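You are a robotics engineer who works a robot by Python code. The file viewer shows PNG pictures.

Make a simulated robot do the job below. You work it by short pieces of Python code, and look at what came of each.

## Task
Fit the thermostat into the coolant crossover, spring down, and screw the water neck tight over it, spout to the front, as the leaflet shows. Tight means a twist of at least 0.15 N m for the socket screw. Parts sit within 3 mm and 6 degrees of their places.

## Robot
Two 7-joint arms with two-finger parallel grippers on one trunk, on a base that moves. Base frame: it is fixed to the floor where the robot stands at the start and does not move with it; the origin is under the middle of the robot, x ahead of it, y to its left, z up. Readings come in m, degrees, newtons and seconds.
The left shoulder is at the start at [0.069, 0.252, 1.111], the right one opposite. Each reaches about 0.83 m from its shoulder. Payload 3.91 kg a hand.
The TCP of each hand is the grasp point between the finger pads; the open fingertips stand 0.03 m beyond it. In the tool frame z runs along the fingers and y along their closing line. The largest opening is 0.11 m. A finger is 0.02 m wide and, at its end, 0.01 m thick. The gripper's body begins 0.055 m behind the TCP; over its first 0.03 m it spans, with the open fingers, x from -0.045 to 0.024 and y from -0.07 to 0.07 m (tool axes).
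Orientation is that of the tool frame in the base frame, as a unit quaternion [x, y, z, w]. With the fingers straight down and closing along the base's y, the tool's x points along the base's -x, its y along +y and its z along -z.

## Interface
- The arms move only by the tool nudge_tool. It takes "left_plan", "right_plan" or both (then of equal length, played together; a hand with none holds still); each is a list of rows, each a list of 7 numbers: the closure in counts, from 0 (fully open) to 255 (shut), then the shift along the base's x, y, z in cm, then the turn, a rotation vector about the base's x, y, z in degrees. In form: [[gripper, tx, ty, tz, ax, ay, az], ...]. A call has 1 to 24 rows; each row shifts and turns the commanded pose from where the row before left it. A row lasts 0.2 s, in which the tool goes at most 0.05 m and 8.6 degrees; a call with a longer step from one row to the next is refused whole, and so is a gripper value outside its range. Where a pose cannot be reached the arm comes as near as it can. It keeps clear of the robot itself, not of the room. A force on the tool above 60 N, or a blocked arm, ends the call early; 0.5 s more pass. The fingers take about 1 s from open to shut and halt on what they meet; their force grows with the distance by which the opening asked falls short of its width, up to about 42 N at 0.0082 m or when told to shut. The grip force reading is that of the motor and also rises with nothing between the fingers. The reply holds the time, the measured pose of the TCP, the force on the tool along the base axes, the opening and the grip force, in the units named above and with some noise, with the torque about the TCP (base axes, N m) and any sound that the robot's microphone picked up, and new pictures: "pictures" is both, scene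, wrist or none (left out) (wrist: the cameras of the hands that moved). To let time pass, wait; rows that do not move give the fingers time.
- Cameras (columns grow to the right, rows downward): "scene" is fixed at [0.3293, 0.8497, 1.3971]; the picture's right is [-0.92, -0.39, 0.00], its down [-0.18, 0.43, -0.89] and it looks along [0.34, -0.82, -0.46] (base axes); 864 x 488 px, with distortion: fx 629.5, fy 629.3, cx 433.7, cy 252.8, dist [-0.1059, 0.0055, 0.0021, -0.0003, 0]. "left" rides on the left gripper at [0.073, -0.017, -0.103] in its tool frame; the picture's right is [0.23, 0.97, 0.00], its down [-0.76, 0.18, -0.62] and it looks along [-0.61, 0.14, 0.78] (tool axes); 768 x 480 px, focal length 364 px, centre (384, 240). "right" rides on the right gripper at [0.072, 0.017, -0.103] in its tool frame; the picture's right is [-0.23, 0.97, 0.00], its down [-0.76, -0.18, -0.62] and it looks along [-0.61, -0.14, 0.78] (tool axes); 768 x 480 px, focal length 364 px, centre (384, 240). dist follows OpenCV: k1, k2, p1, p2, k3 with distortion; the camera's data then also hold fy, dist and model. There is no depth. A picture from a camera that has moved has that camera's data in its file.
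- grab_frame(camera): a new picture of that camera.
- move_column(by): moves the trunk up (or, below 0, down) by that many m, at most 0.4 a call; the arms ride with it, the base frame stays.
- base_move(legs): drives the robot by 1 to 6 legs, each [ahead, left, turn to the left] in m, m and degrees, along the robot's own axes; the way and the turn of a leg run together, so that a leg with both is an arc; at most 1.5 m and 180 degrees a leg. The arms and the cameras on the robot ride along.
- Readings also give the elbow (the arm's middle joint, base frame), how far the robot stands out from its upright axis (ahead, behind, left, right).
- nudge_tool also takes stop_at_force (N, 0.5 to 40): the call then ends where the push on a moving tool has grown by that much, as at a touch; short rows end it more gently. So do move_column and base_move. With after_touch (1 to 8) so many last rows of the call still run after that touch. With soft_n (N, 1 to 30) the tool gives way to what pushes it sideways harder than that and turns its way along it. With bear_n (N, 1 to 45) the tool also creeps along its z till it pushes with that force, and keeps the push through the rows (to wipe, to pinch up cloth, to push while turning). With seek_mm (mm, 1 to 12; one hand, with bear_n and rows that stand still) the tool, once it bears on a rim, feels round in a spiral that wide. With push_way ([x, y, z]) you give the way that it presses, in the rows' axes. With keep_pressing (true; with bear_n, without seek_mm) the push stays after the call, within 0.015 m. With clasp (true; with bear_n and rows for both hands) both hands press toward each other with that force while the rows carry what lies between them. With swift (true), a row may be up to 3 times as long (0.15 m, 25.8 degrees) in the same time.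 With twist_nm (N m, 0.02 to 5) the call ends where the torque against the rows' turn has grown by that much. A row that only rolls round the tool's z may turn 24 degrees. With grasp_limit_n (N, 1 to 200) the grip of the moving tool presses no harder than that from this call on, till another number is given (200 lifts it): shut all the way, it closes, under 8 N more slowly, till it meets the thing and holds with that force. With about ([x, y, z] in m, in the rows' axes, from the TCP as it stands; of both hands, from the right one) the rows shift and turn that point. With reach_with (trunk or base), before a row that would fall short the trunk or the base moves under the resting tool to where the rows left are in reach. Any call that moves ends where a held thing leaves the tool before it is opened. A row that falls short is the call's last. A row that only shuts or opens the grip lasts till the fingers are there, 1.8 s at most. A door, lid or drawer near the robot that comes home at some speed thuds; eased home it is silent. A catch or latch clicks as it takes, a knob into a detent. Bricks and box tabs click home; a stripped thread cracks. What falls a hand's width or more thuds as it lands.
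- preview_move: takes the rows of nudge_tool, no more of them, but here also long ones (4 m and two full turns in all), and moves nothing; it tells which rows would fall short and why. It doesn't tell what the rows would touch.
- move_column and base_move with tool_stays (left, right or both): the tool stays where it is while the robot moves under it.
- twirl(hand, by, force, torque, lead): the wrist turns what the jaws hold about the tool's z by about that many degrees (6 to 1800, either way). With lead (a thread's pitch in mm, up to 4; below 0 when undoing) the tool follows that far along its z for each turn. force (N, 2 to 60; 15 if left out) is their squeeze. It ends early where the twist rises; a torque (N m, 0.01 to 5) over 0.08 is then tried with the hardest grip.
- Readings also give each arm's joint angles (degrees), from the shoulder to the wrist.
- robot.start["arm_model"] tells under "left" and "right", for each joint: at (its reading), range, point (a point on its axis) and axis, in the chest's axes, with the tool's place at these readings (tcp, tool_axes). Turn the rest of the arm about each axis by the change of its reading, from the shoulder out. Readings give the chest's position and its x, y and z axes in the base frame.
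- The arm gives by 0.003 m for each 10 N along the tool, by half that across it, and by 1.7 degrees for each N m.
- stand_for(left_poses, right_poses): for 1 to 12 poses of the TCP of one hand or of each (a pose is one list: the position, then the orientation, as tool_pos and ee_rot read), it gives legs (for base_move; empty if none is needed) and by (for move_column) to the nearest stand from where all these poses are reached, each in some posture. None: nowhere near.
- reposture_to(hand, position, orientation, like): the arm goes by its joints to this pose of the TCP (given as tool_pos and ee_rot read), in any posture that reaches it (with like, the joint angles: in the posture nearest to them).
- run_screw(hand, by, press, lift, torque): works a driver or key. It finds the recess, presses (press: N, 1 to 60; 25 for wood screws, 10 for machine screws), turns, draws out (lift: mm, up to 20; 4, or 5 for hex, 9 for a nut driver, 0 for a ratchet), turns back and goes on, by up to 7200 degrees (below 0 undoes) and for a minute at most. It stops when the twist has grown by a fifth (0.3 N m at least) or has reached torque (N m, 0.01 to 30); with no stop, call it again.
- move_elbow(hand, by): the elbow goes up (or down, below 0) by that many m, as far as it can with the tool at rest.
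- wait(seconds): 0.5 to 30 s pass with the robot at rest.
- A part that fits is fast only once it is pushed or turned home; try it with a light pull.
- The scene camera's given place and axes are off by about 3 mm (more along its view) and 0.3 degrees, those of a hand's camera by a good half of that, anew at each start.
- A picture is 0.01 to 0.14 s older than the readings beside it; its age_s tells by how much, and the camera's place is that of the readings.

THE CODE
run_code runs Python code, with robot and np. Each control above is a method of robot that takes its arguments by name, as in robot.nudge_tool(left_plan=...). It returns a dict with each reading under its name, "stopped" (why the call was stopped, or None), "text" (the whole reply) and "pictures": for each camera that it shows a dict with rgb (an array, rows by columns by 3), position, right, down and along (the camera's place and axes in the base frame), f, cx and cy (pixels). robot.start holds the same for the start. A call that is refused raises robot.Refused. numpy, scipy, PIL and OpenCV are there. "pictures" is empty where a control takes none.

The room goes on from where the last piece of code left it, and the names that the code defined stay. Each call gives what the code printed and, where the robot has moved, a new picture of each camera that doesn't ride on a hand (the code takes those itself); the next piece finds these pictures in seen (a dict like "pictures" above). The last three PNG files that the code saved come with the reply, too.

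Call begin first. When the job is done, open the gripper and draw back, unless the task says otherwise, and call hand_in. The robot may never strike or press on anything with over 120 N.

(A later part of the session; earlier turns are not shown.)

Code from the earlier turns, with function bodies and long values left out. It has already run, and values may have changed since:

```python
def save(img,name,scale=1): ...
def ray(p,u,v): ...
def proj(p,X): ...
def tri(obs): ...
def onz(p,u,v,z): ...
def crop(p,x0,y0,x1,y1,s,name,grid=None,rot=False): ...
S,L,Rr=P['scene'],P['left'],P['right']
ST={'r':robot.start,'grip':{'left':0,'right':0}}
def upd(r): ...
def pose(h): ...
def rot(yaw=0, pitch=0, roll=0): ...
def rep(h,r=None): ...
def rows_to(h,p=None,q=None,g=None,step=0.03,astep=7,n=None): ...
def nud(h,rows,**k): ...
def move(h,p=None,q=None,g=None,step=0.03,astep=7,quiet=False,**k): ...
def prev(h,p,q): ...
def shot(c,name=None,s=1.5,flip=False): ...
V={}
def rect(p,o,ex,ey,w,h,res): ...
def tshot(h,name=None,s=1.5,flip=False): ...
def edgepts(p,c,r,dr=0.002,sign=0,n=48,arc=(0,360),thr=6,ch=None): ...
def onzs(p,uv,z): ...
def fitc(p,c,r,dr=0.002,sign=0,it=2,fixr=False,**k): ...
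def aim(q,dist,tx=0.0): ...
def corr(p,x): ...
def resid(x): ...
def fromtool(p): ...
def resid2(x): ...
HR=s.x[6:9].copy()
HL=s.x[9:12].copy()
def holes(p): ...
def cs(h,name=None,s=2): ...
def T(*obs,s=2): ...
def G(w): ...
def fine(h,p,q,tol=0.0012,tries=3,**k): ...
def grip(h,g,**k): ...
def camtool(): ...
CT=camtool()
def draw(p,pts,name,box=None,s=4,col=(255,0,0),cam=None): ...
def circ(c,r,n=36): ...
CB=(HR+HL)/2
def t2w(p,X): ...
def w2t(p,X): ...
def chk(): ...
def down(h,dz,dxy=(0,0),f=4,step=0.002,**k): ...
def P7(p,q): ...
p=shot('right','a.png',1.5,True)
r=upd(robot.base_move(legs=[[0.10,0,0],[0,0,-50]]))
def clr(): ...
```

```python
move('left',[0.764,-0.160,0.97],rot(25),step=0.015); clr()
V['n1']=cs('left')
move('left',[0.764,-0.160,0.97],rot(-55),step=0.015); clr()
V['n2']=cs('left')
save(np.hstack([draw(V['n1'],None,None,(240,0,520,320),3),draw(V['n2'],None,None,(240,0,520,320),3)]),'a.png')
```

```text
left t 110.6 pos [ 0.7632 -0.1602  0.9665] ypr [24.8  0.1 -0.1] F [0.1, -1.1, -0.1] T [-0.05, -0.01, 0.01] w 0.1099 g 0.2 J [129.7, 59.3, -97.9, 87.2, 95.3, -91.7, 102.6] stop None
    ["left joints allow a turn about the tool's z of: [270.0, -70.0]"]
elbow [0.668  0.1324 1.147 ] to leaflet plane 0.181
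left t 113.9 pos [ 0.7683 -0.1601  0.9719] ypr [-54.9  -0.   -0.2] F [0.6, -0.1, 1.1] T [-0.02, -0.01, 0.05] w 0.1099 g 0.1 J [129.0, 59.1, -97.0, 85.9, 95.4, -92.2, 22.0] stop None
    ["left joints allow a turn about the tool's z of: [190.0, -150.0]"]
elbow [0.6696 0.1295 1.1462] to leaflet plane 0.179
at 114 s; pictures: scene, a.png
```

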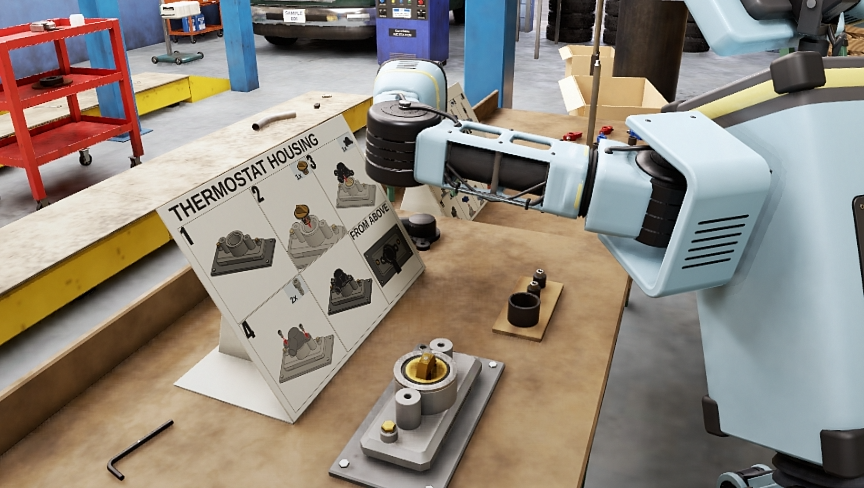

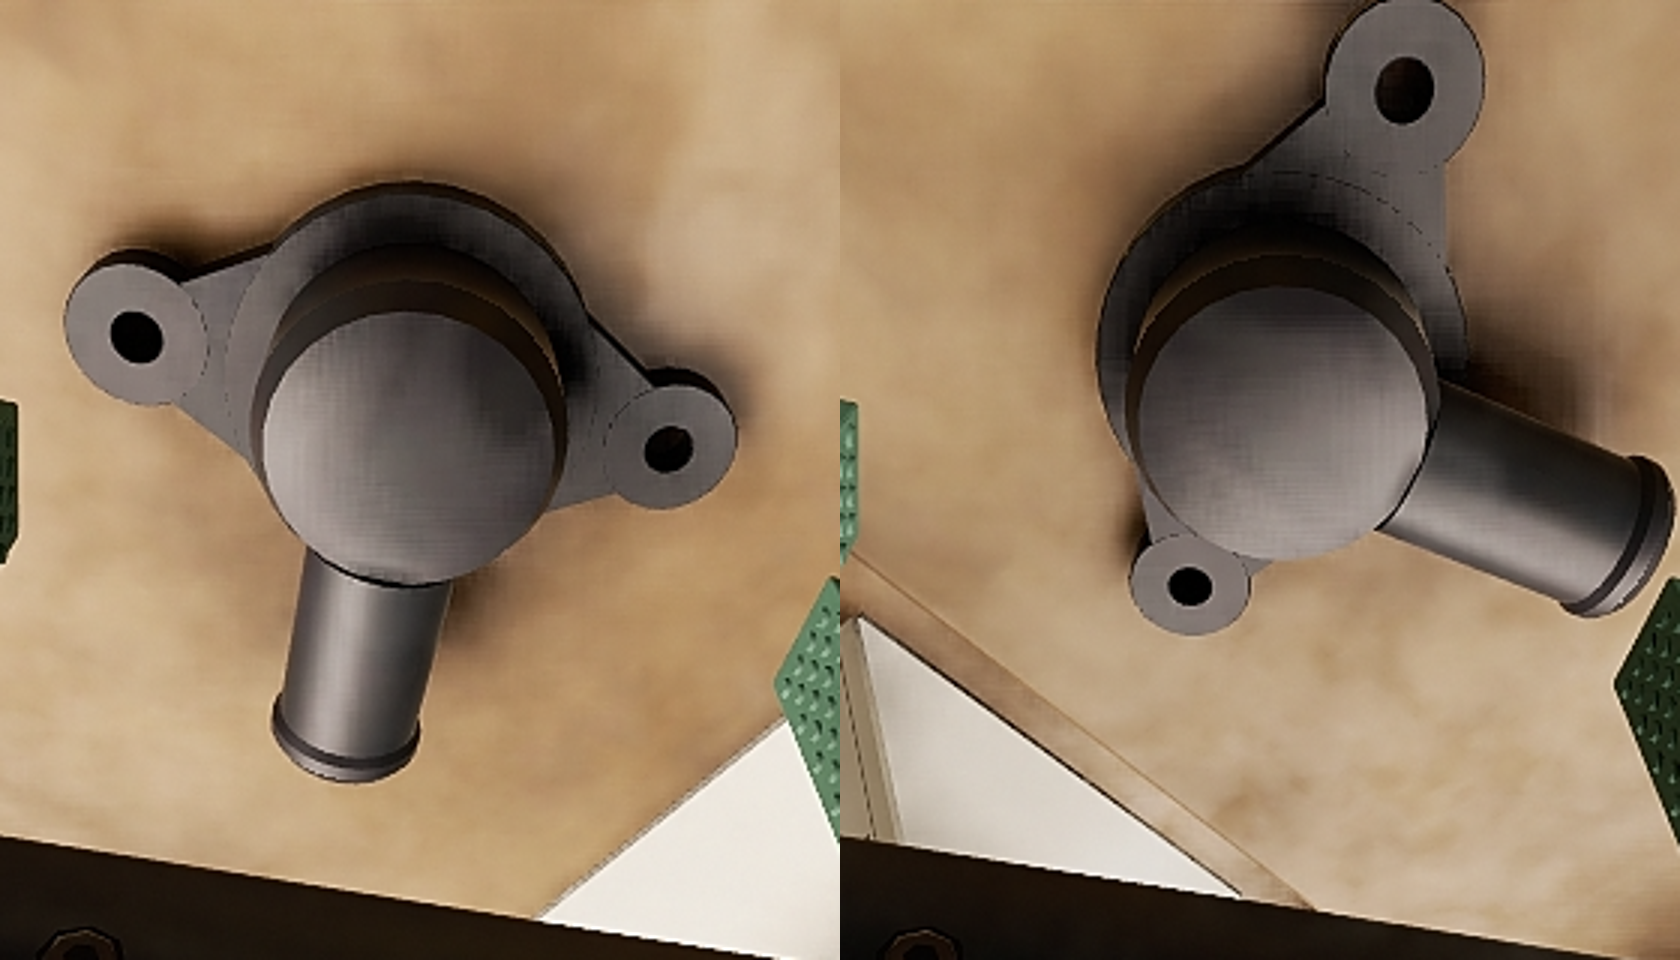

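```python
def px(k,u,v,x0=240,y0=0,s=3): return (V[k] if isinstance(k,str) else k,(u+.5)/s-.5+x0,(v+.5)/s-.5+y0)
A,ra=tri([px('n1',136,337),px('n2',1189-840,586),px('n0',590,193,0,0,2)])
B,rb=tri([px('n1',668,448),px('n2',1404-840,90),px('n0',873,254,0,0,2)])
print(A,ra,B,rb,np.linalg.norm(A-B))
NC=(A+B)/2; nyaw=np.degrees(np.arctan2(-(B-A)[0],(B-A)[1])); print(NC,nyaw)
for k in('n1','n2'):
    for c in(A,B):
        f=fitc(V[k],c,0.005,0.002,1); print(k,'hole',f[0],round(f[1],4))
    for z in(0.896,0.900,0.904):
        c=onz(*px(k,*((408,446) if k=='n1' else (1284-840,423))),z)
        f=fitc(V[k],c,0.025,0.002,0); print(k,z,'top',f[0],round(f[1],4),len(f[2]))
print('table',tri([px('n0',1079,290,0,0,2),(S,849/2,538/2)]))
```

```text
[ 0.7923 -0.2074  0.8683] [[1.5, -0.4], [0.7, 1.1], [-0.5, -0.7]] [ 0.7467 -0.1134  0.8677] [[1.4, -0.2], [1.0, 1.3], [-0.4, -0.7]] 0.10448357658986765
[ 0.7695 -0.1604  0.868 ] 25.885836435301563
n1 hole [ 0.793  -0.2079  0.8683] 0.0049
n1 hole [ 0.7475 -0.1137  0.8677] 0.0049
n1 0.896 top [ 0.7701 -0.1607  0.896 ] 0.0251 41
n1 0.9 top [ 0.7685 -0.1618  0.9   ] 0.0245 41
n1 0.904 top [ 0.7648 -0.1644  0.904 ] 0.026 32
n2 hole [ 0.7916 -0.2072  0.8683] 0.0049
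n2 hole [ 0.7459 -0.1135  0.8677] 0.0049
n2 0.896 top [ 0.7688 -0.1602  0.896 ] 0.025 40
n2 0.9 top [ 0.7674 -0.1591  0.9   ] 0.0244 40
n2 0.904 top [ 0.7642 -0.1563  0.904 ] 0.0259 37
table (array([ 0.712 , -0.0342,  0.8603]), [[-2.4, 4.4], [2.0, 0.6]])
at 114 s; pictures: none, as the robot has not moved
```

```python
move('left',[NC[0],NC[1],0.95],rot(nyaw),g=G(0.076),quiet=True)
fine('left',[NC[0],NC[1],0.94],rot(nyaw)); clr()
p=cs('left')
a=fitc(p,A,0.005,0.003,1)[0]; b=fitc(p,B,0.005,0.003,1)[0]; tc=t2w(p,[0,0,0.03]); print((a+b)/2,tc)
d=((a+b)/2-tc)[:2]
down('left',pose('left')[0][2]-0.904,d,f=4,step=0.004); clr()
draw(cs('left'),None,'a.png',(200,40,560,330),3)
```

```text
left t 118.7 pos [ 0.7724 -0.159   0.9382] ypr [25.9  0.  -0.4] F [-0.6, -0.2, 0.2] T [-0.02, 0.03, 0.0] w 0.0761 g 0.0 J [126.8, 59.4, -99.2, 86.1, 94.2, -87.7, 102.3] stop None
    ["left joints allow a turn about the tool's z of: [270.0, -70.0]"]
elbow [0.6685 0.1321 1.1374] to leaflet plane 0.175
[ 0.7694 -0.1595  0.868 ] [ 0.7702 -0.1589  0.9108]
left t 121.5 pos [ 0.7702 -0.1578  0.9055] ypr [25.9  0.  -0.4] F [0.3, -0.8, 1.1] T [0.02, 0.01, 0.02] w 0.0761 g 0.1 J [123.1, 59.6, -99.6, 86.8, 92.4, -83.9, 102.8] stop None
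    ["left joints allow a turn about the tool's z of: [270.0, -70.0]"]
elbow [0.6708 0.131  1.1265] to leaflet plane 0.168
at 122 s; pictures: scene, a.png
```

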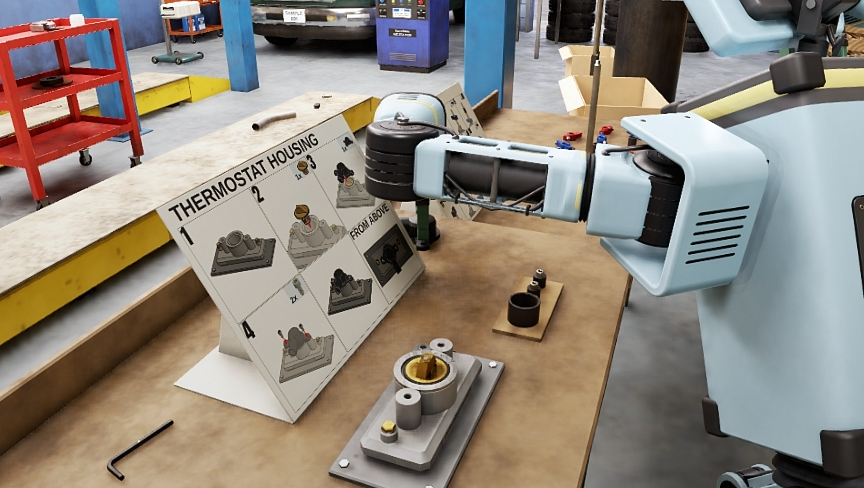

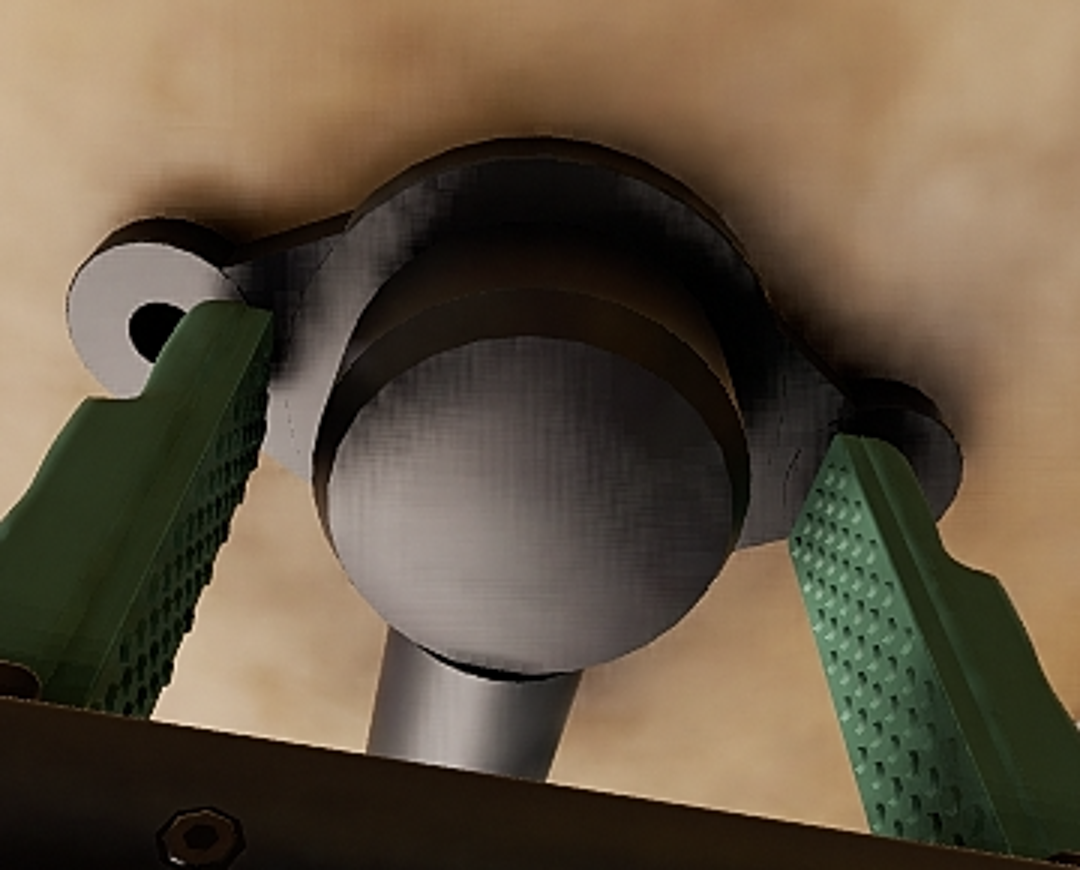

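```python
down('left',0.002,f=4)
grip('left',255,grasp_limit_n=200)
r=upd(robot.wait(seconds=0.5)); rep('left')
p=cs('left'); V['n3']=p; i1=draw(p,None,None,(200,40,560,330),3)
for i in range(3):
    r=nud('left',[[255,0,0,0.25,0,0,0]]*3+[[255,0,0,0,0,0,0]]*3); rep('left')
    if r['stopped']: break
p=cs('left'); V['n4']=p; i2=draw(p,None,None,(200,40,560,330),3)
save(i1,'a.png'); save(i2,'b.png')
```

```text
left t 122.6 pos [ 0.7691 -0.1582  0.9024] ypr [25.9  0.  -0.4] F [-0.3, 0.0, 0.3] T [0.02, -0.01, 0.02] w 0.0761 g 0.0 J [122.8, 59.6, -99.7, 86.8, 92.4, -83.7, 102.8] stop None
    ["left joints allow a turn about the tool's z of: [270.0, -70.0]"]
left t 123.7 pos [ 0.769  -0.1583  0.9025] ypr [25.9  0.1 -0.5] F [-0.3, -0.1, -0.1] T [0.04, -0.01, 0.02] w 0.0553 g 41.7 J [122.8, 59.7, -99.6, 86.9, 92.3, -83.6, 102.9] stop None
    ["left joints allow a turn about the tool's z of: [270.0, -70.0]"]
left t 124.2 pos [ 0.769  -0.1583  0.9025] ypr [25.9  0.1 -0.5] F [0.0, -0.4, 0.4] T [0.01, -0.02, -0.01] w 0.0553 g 41.4 J [122.8, 59.7, -99.6, 86.9, 92.3, -83.6, 102.9] stop None
left t 126.0 pos [ 0.7708 -0.1578  0.9103] ypr [25.9  0.  -0.5] F [0.0, -0.4, -1.6] T [-0.01, 0.02, 0.02] w 0.0553 g 41.6 J [123.3, 59.6, -99.2, 86.5, 92.6, -84.6, 102.6] stop None
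    ["left joints allow a turn about the tool's z of: [270.0, -70.0]"]
left t 127.3 pos [ 0.7697 -0.1586  0.9173] ypr [25.9  0.  -0.5] F [0.4, -0.2, -1.6] T [0.0, 0.03, 0.0] w 0.0553 g 41.9 J [123.9, 59.7, -98.7, 86.7, 92.8, -85.5, 102.7] stop None
    ["left joints allow a turn about the tool's z of: [270.0, -70.0]"]
left t 128.6 pos [ 0.7701 -0.1582  0.9256] ypr [25.9  0.  -0.5] F [-0.1, -0.1, -1.7] T [0.01, 0.04, 0.03] w 0.0553 g 41.2 J [126.5, 59.6, -100.8, 86.7, 94.1, -85.7, 102.6] stop None
    ["left joints allow a turn about the tool's z of: [270.0, -70.0]"]
at 129 s; pictures: scene, a.png, b.png
```

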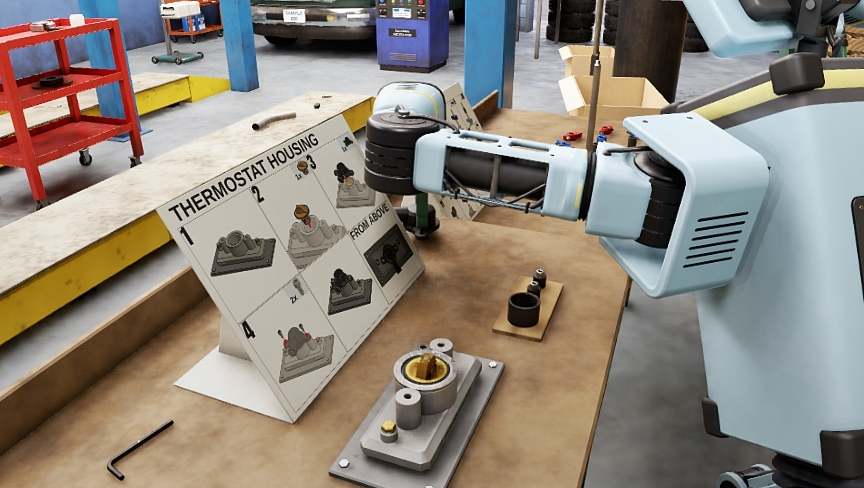

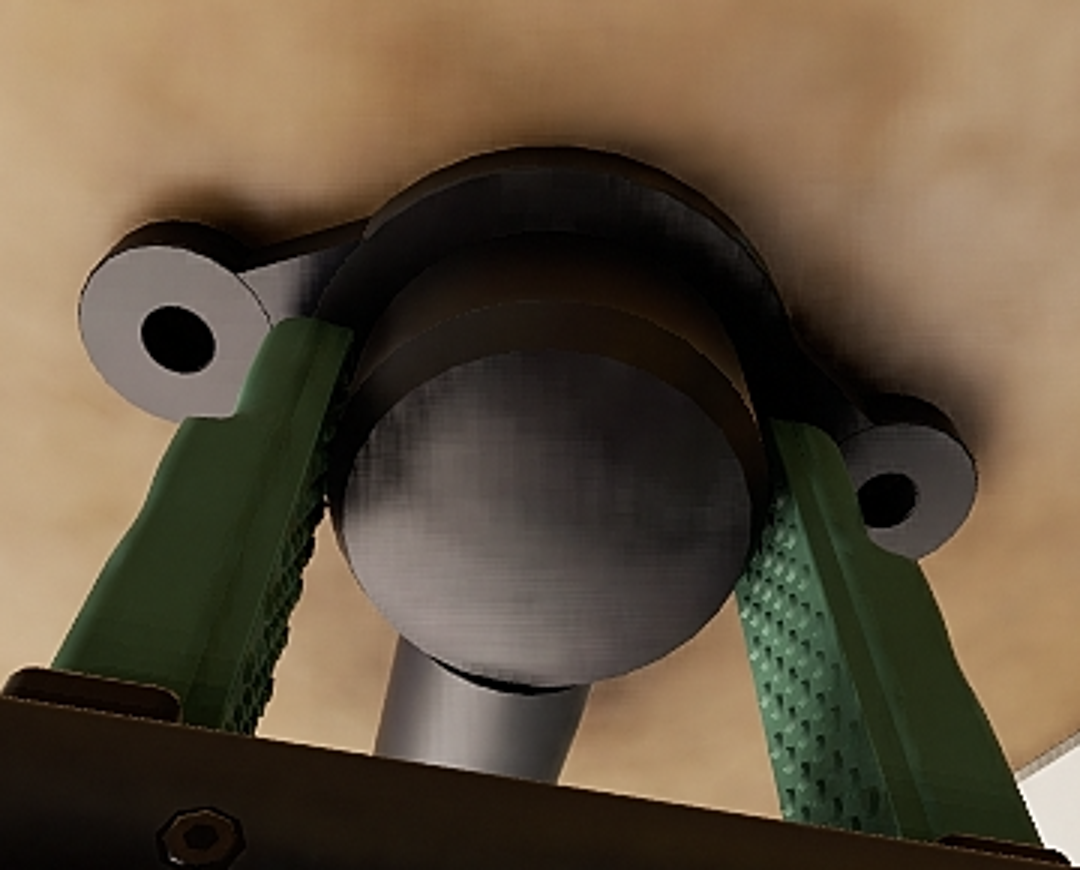

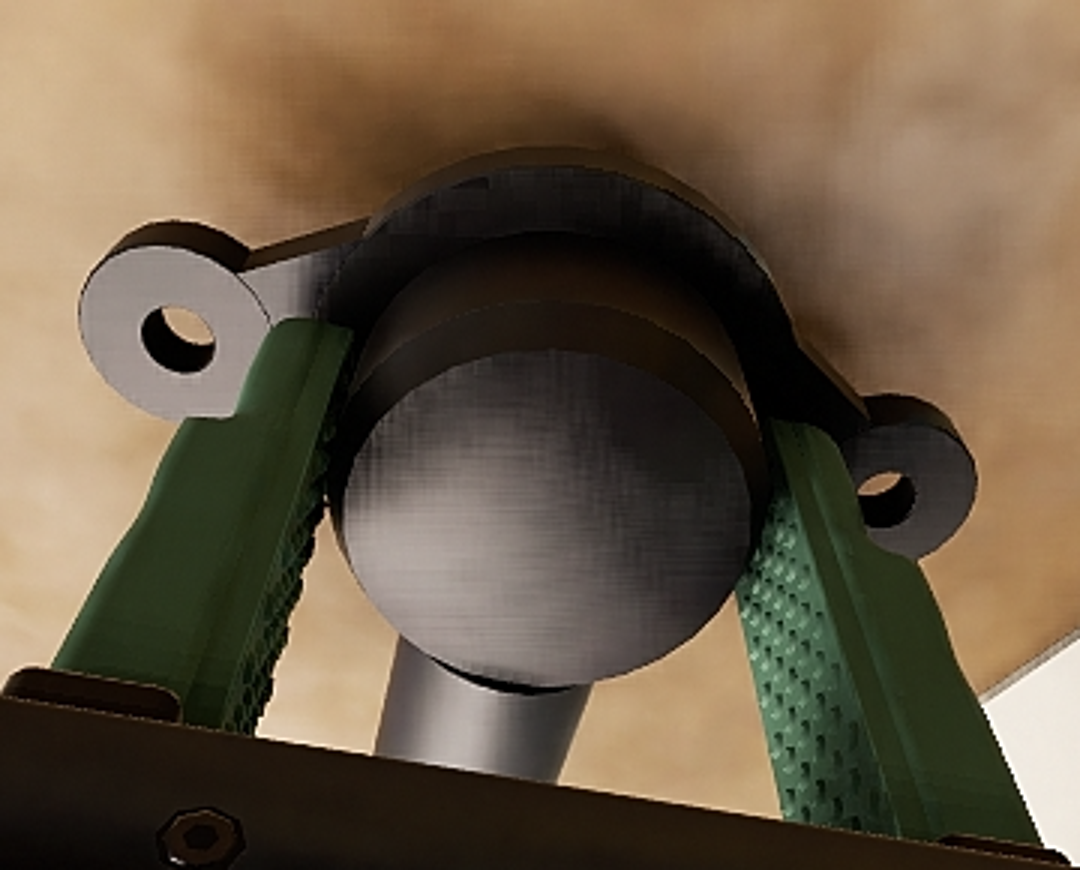

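```python
pt=dict(CT); pt['rgb']=V['n3']['rgb']
for z in(0.033,0.035,0.037):
    a=fitc(pt,onz(*px(pt,178,339,200,40),z),0.005,0.002,1); b=fitc(pt,onz(*px(pt,887,500,200,40),z),0.005,0.002,1,fixr=False)
    print(z,a[0],round(a[1],4),b[0],round(b[1],4),np.linalg.norm(a[0]-b[0]))
print(w2t(V['n3'],A),w2t(V['n3'],B))
p0,q0=pose('left')
r=move('left',[p0[0]-0.02,p0[1],1.02],None,step=0.012)
if not r['stopped']: r=move('left',[0.56,-0.18,1.08],rot(-60),step=0.015,astep=6)
if not r['stopped']:
    r=upd(robot.base_move(legs=[[0,0,50],[-0.08,0.02,0]])); rep('left'); print(r['robot x, y, heading'])
draw(cs('left'),None,'a.png',(200,40,560,330),3)
```

```text
0.033 [ 0.0019 -0.0517  0.033 ] 0.0049 [0.0001 0.0518 0.033 ] 0.0048 0.10350208795430244
0.035 [ 0.0008 -0.0522  0.035 ] 0.0049 [-0.001   0.0528  0.035 ] 0.0049 0.1050163681967179
0.037 [-0.0002 -0.0527  0.037 ] 0.005 [-0.0022  0.0538  0.037 ] 0.005 0.10652104985604964
[-0.0003 -0.0535  0.0344] [-0.0002  0.051   0.0341]
left t 131.3 pos [ 0.7497 -0.1576  1.0206] ypr [25.9  0.  -0.5] F [-0.3, -0.5, -1.1] T [0.0, 0.03, 0.02] w 0.0553 g 41.5 J [133.2, 59.2, -95.4, 88.8, 97.4, -97.2, 105.7] stop None
    ["left joints allow a turn about the tool's z of: [270.0, -60.0]"]
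left t 134.7 pos [ 0.5595 -0.1797  1.0795] ypr [-60.   -0.3   0.2] F [0.1, 0.4, -1.8] T [0.04, 0.04, 0.02] w 0.0553 g 41.9 J [138.5, 51.7, -84.2, 114.1, 110.0, -104.2, 55.5] stop None
    ["left joints allow a turn about the tool's z of: [230.0, -120.0]"]
left t 138.4 pos [0.454  0.2627 1.0793] ypr [-9.1 -0.2  0.2] F [0.0, 0.8, -2.6] T [0.01, -0.02, 0.01] w 0.0553 g 42.3 J [138.5, 51.8, -84.3, 114.0, 110.0, -104.1, 55.6] stop None
[0.0248, 0.0182, 0.3]
at 139 s; pictures: scene, a.png
```

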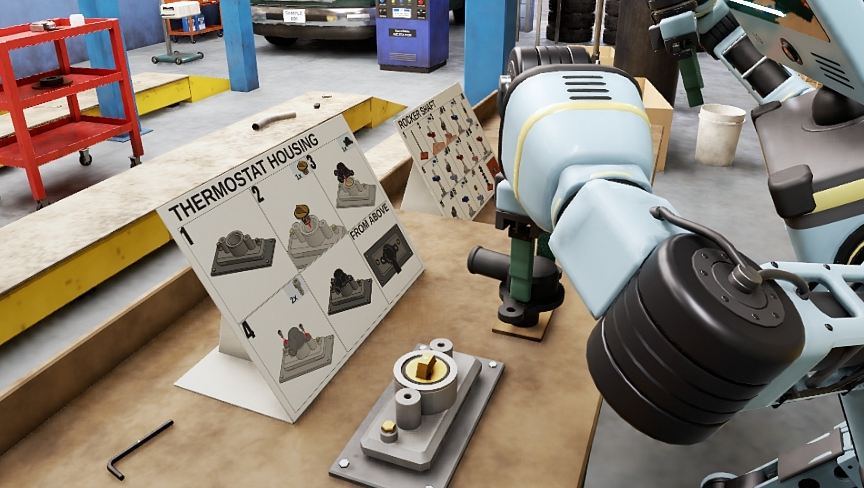

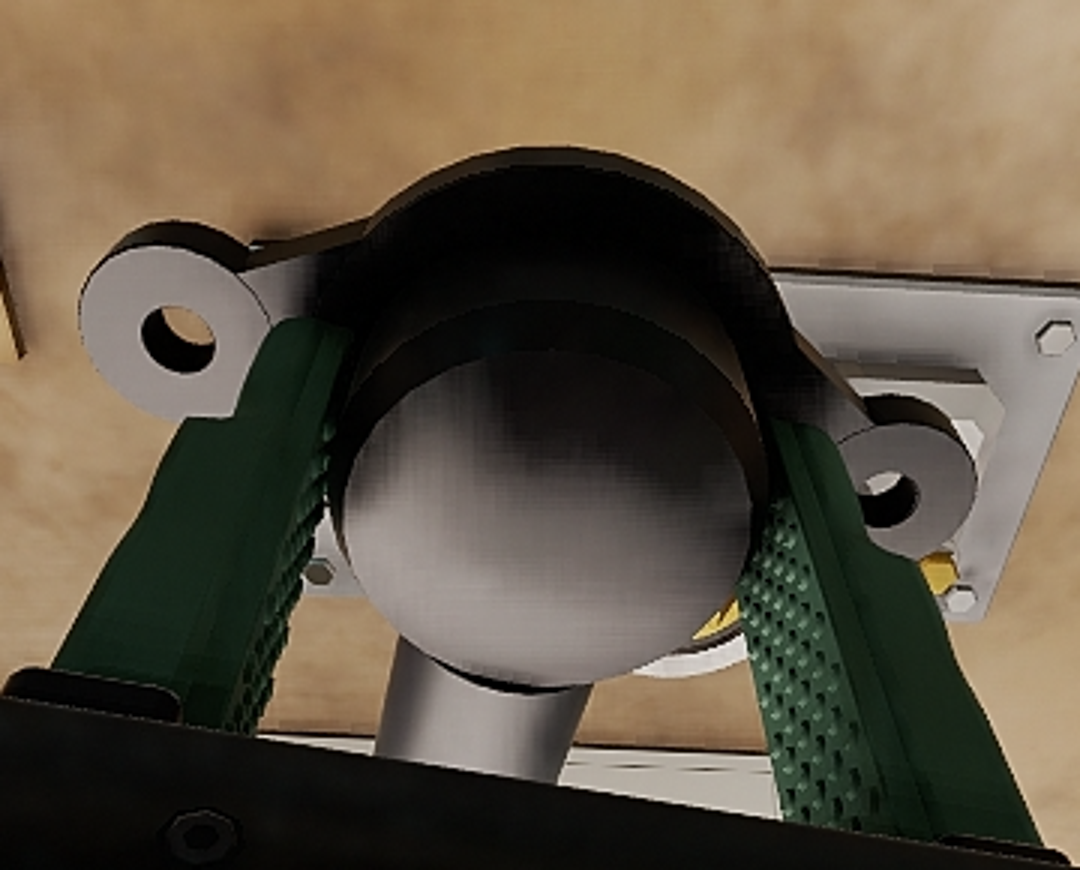

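```python
NA=np.array([0.0012,-0.0520,0.0343]); NB=np.array([-0.0006,0.0524,0.0343])
r=move('left',[0.52,0.29,1.07],rot(-95),step=0.015,astep=6)
if not r['stopped']: r=move('left',[CB[0],CB[1],1.05],rot(-179),step=0.015,astep=6)
if not r['stopped']: r=move('left',[CB[0],CB[1],1.015],rot(-179),step=0.008)
p=cs('left'); V['p0']=p
draw(p,np.r_[circ(HR,0.0046,12),circ(HL,0.0046,12),circ(HR,0.0141),circ(HL,0.0141),circ(CB,0.0381)],'a.png',(160,0,600,300),3)
print(t2w(p,NA),t2w(p,NB),HL,HR)
```

```text
left t 142.4 pos [0.5185 0.2911 1.0695] ypr [-94.8  -0.1   0.1] F [-0.8, 1.0, -2.3] T [0.02, 0.02, -0.01] w 0.0553 g 41.3 J [133.8, 49.6, -83.1, 100.9, 103.0, -105.7, -41.8] stop None
    ["left joints allow a turn about the tool's z of: [130.0, -220.0]"]
left t 145.9 pos [0.5641 0.3058 1.0485] ypr [-179.    -0.    -0.1] F [0.3, 1.3, -1.6] T [0.02, -0.05, 0.01] w 0.0553 g 42.5 J [125.7, 46.2, -78.7, 91.4, 95.3, -106.2, -133.2] stop None
    ["left joints allow a turn about the tool's z of: [30.0, -310.0]"]
left t 147.8 pos [0.5618 0.3086 1.0163] ypr [-179.    -0.1   -0.1] F [0.8, 0.2, -2.5] T [-0.01, 0.0, 0.01] w 0.0553 g 41.7 J [122.2, 47.9, -79.3, 93.7, 93.1, -103.2, -133.2] stop None
    ["left joints allow a turn about the tool's z of: [30.0, -300.0]"]
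[0.561  0.3611 0.9817] [0.5611 0.2567 0.9815] [0.5622 0.3588 0.9341] [0.5641 0.2543 0.9342]
at 148 s; pictures: scene, a.png
```

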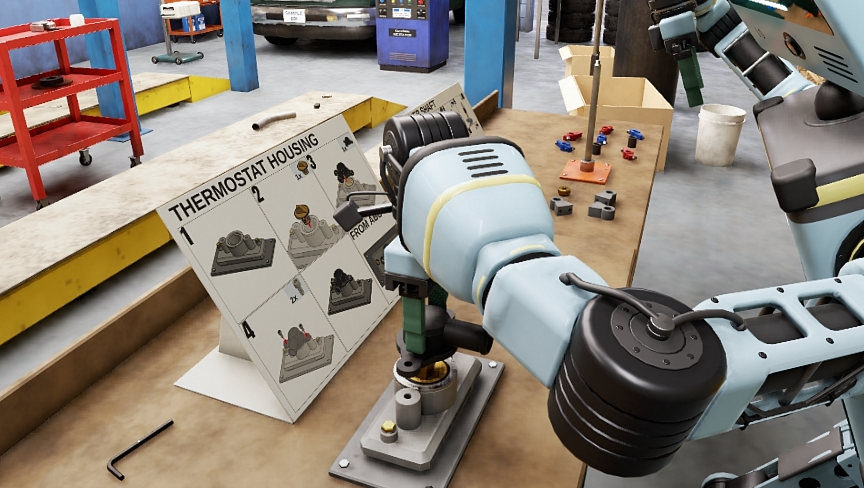

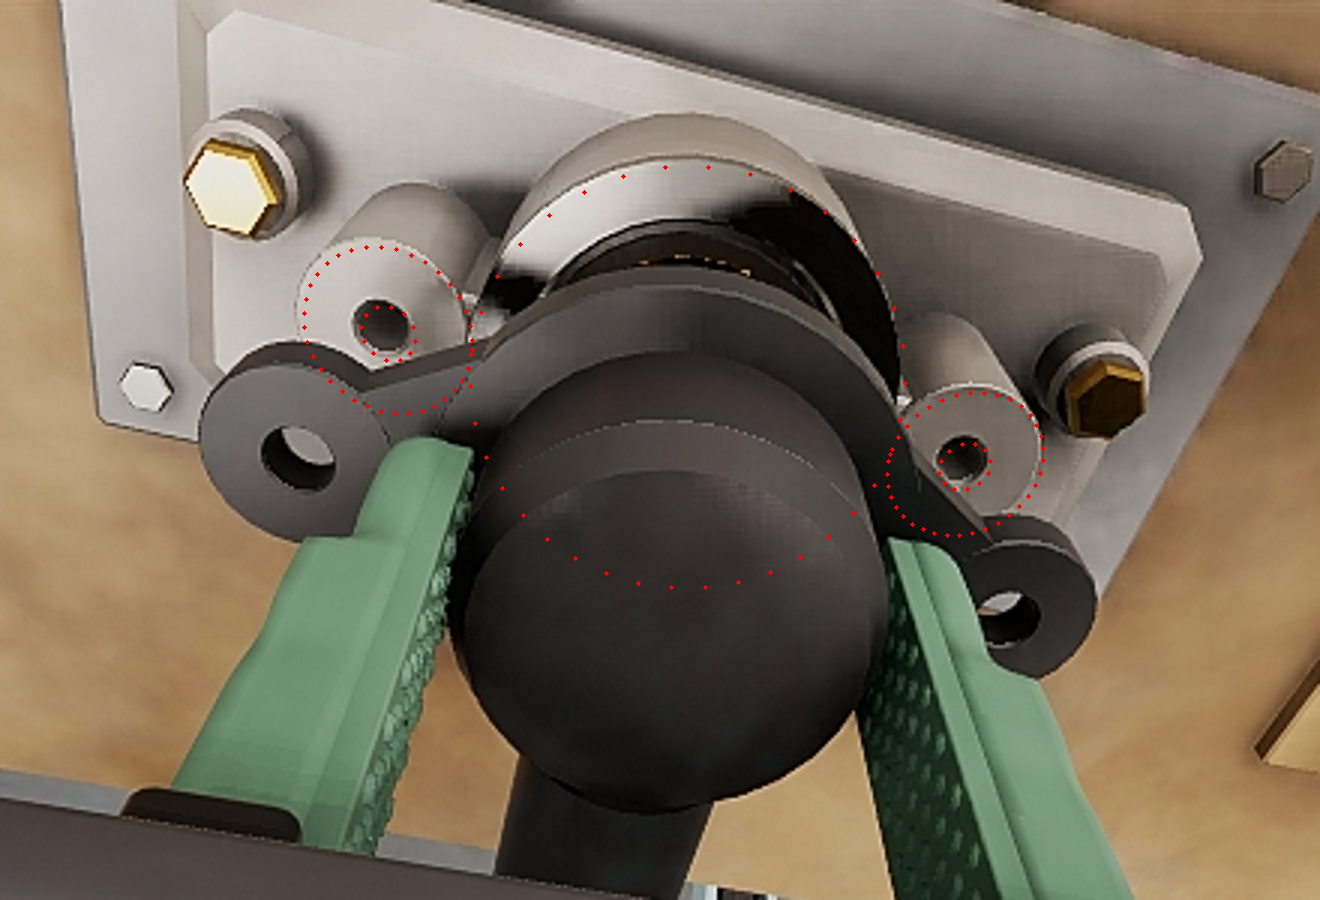

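```python
DH=np.linalg.norm(HL-HR); print(DH)
def holes_w(p,mode='hole'):
    o=[]
    for c in(HL,HR):
        if mode=='hole':
            f=fitc(p,c,0.0047,0.003,1,fixr=True); f=fitc(p,f[0],0.0047,0.0012,1)
        else:
            f=fitc(p,c,0.0141,0.003,0,arc=mode,fixr=True); f=fitc(p,f[0],0.0141,0.001,0,arc=mode,fixr=True)
        o.append(f[0])
    o=np.array(o); k=DH/np.linalg.norm(o[0]-o[1])
    return o, p['position']+(o-p['position'])*k
def nerr(p,mode='hole'):
    o,o2=holes_w(p,mode); a,b=t2w(p,NA),t2w(p,NB)
    ang=lambda v:np.degrees(np.arctan2(-v[0],v[1]))
    d=o.mean(0)-(a+b)/2; d2=o2.mean(0)-(a+b)/2; dy=ang(o[0]-o[1])-ang(a-b)
    print(mode,'d',d*1000,'scaled',d2*1000,'dyaw',round(dy,2)); return (d+d2)/2,dy
d,dy=nerr(p); nerr(p,(-90,90))
nud('left',[[255,d[0]*50,d[1]*50,-0.2,0,0,dy/2]]*2+[[255,0,0,0,0,0,0]]); rep('left')
p=cs('left'); d,dy=nerr(p); nerr(p,(-80,80))
draw(p,None,'a.png',(160,0,600,300),3)
```

```text
0.10460349677367195
hole d [  3.5114  -1.0576 -47.4811] scaled [  3.5417  -1.0495 -47.4033] dyaw 1.19
(-90, 90) d [  3.2594  -1.4119 -47.4811] scaled [  3.2315  -1.4195 -47.5522] dyaw 0.85
left t 149.2 pos [0.5648 0.3069 1.0129] ypr [-178.3    0.2   -0. ] F [-0.9, 0.0, -1.7] T [0.01, -0.05, 0.03] w 0.0553 g 41.3 J [121.9, 47.3, -79.3, 92.8, 93.0, -103.0, -132.8] stop None
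    ["left joints allow a turn about the tool's z of: [40.0, -300.0]"]
hole d [  0.3163   0.3614 -44.9647] scaled [  0.2639   0.3481 -45.0913] dyaw -0.02
(-80, 80) d [  0.2165   0.2151 -44.9647] scaled [ -0.0868   0.1377 -45.697 ] dyaw -0.01
at 150 s; pictures: scene, a.png
```

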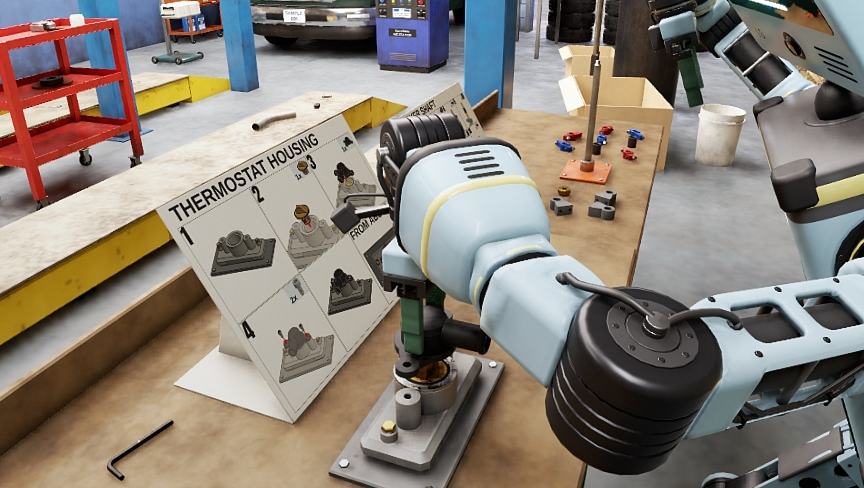

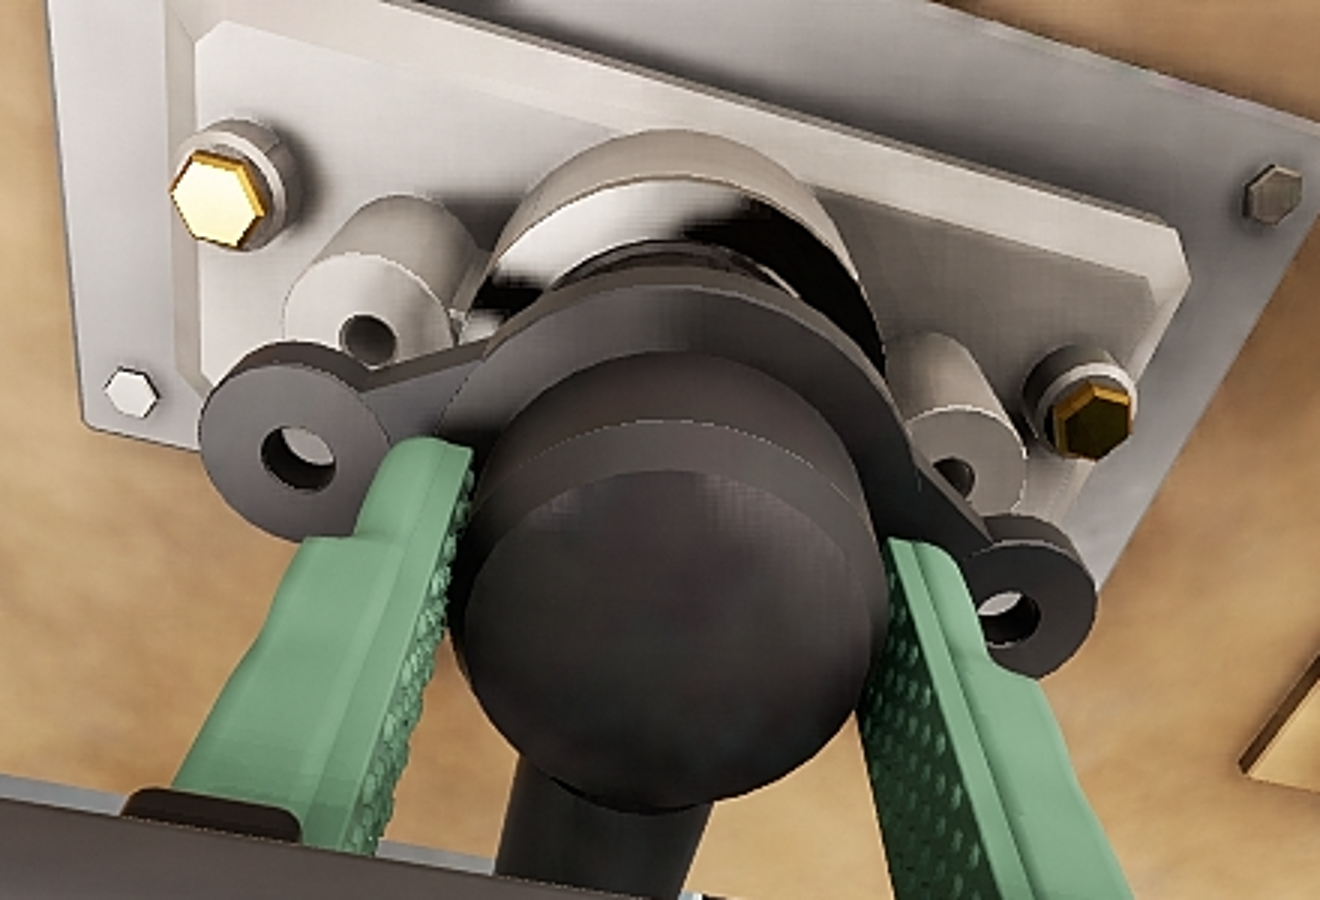

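```python
V['p1']=p
down('left',0.018,d[:2],f=4,step=0.003)
p=cs('left'); d,dy=nerr(p,(-60,60))
down('left',0.010,d[:2],f=4,step=0.002)
p=cs('left'); d,dy=nerr(p,(-45,45)); V['p2']=p
o,_=holes_w(p,(-45,45))
draw(p,np.r_[circ(o[0],0.0141),circ(o[1],0.0141),circ(o.mean(0),0.0381,72)],'a.png',(160,0,600,300),3)
```

```text
left t 151.2 pos [0.5657 0.307  0.994 ] ypr [-178.3    0.2   -0. ] F [-0.6, 0.3, -2.3] T [0.0, -0.01, -0.01] w 0.0553 g 42.0 J [119.9, 47.6, -79.7, 93.4, 91.6, -101.2, -132.8] stop None
    ["left joints allow a turn about the tool's z of: [40.0, -300.0]"]
(-60, 60) d [ -1.1833   0.2028 -26.4011] scaled [ -0.5849   0.3527 -25.1239] dyaw 0.35
left t 153.2 pos [0.5646 0.3068 0.9838] ypr [-178.3    0.2   -0. ] F [-0.1, -0.6, -1.7] T [0.01, -0.03, 0.02] w 0.0553 g 42.4 J [118.8, 48.1, -79.9, 94.2, 90.9, -100.2, -132.6] stop None
    ["left joints allow a turn about the tool's z of: [40.0, -300.0]"]
(-45, 45) d [  0.6367  -0.0418 -15.5036] scaled [  1.5491   0.1966 -13.6465] dyaw 0.24
at 154 s; pictures: scene, a.png
```

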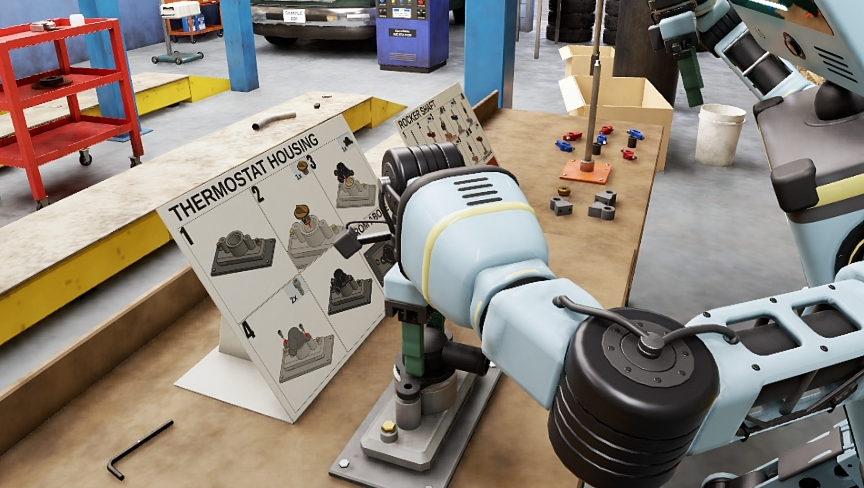

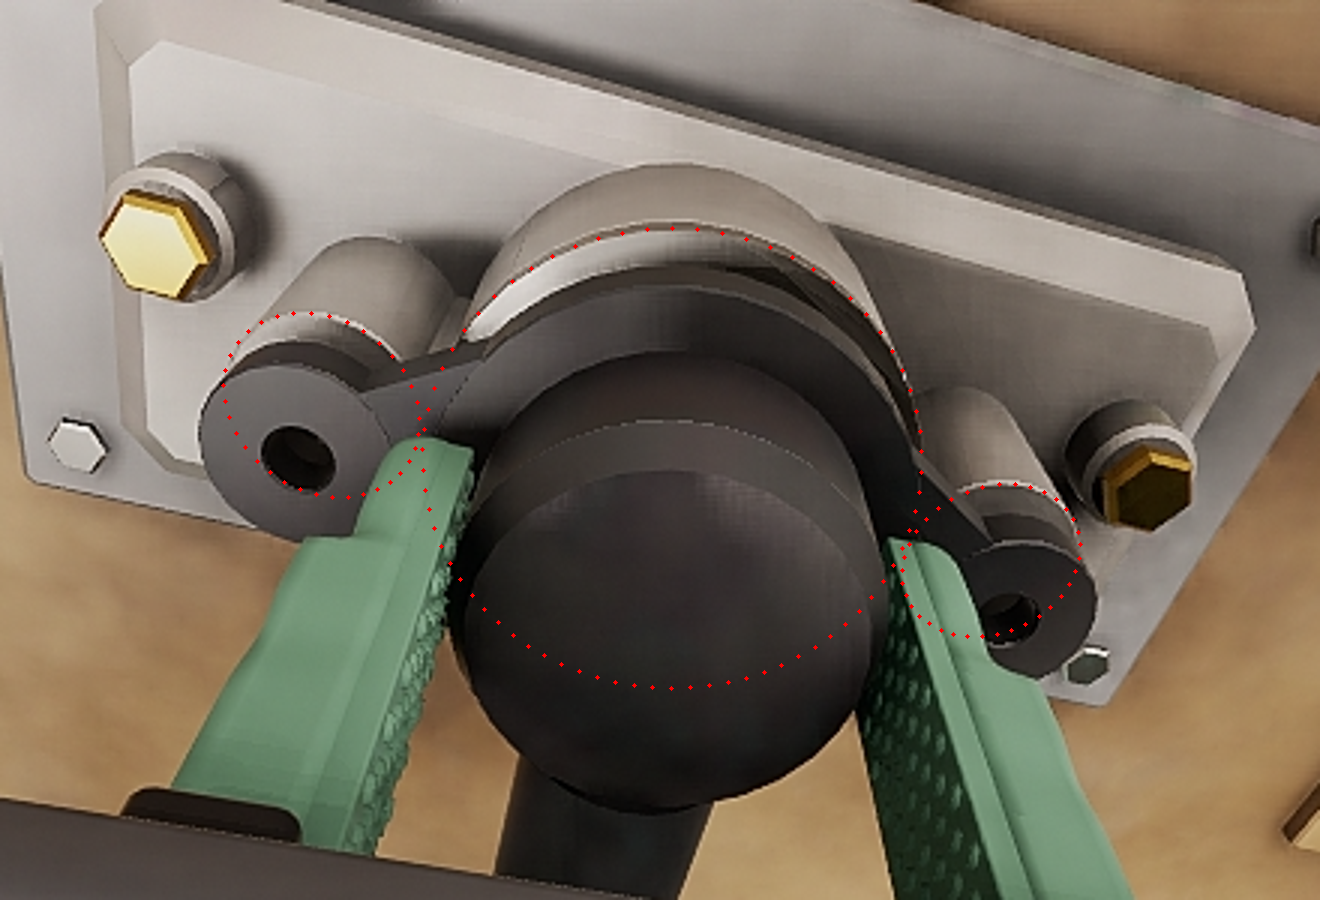

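```python
down('left',0.012,(0.0005,0.0),f=4,step=0.0015)
p=cs('left'); V['p3']=p; print(t2w(p,NA),t2w(p,NB))
save(np.hstack([draw(p,None,None,(205,70,325,190),7),draw(p,None,None,(440,120,560,240),7)]),'a.png')
crop(shot('scene'),370,330,490,450,8,'b.png')
```

```text
left t 155.5 pos [0.5651 0.3069 0.9781] ypr [-178.3    0.2   -0.1] F [-0.7, -0.4, -1.0] T [0.07, 0.03, -0.01] w 0.0553 g 41.9 J [118.2, 48.0, -80.0, 94.0, 90.3, -99.8, -132.8] stop stopped in row 7 (left hand): the force on the tool changed by as much as was asked; the commanded pose now lies on the row's line, as far along as the tool got
    ["left joints allow a turn about the tool's z of: [40.0, -300.0]", "stopped in row 7 (left hand): the force on the tool changed by as much as was asked; the commanded pose now lies on the row's line, as far along as the tool got"]
[0.5646 0.3592 0.9435] [0.5662 0.2548 0.9432]
at 156 s; pictures: scene, a.png, b.png
```

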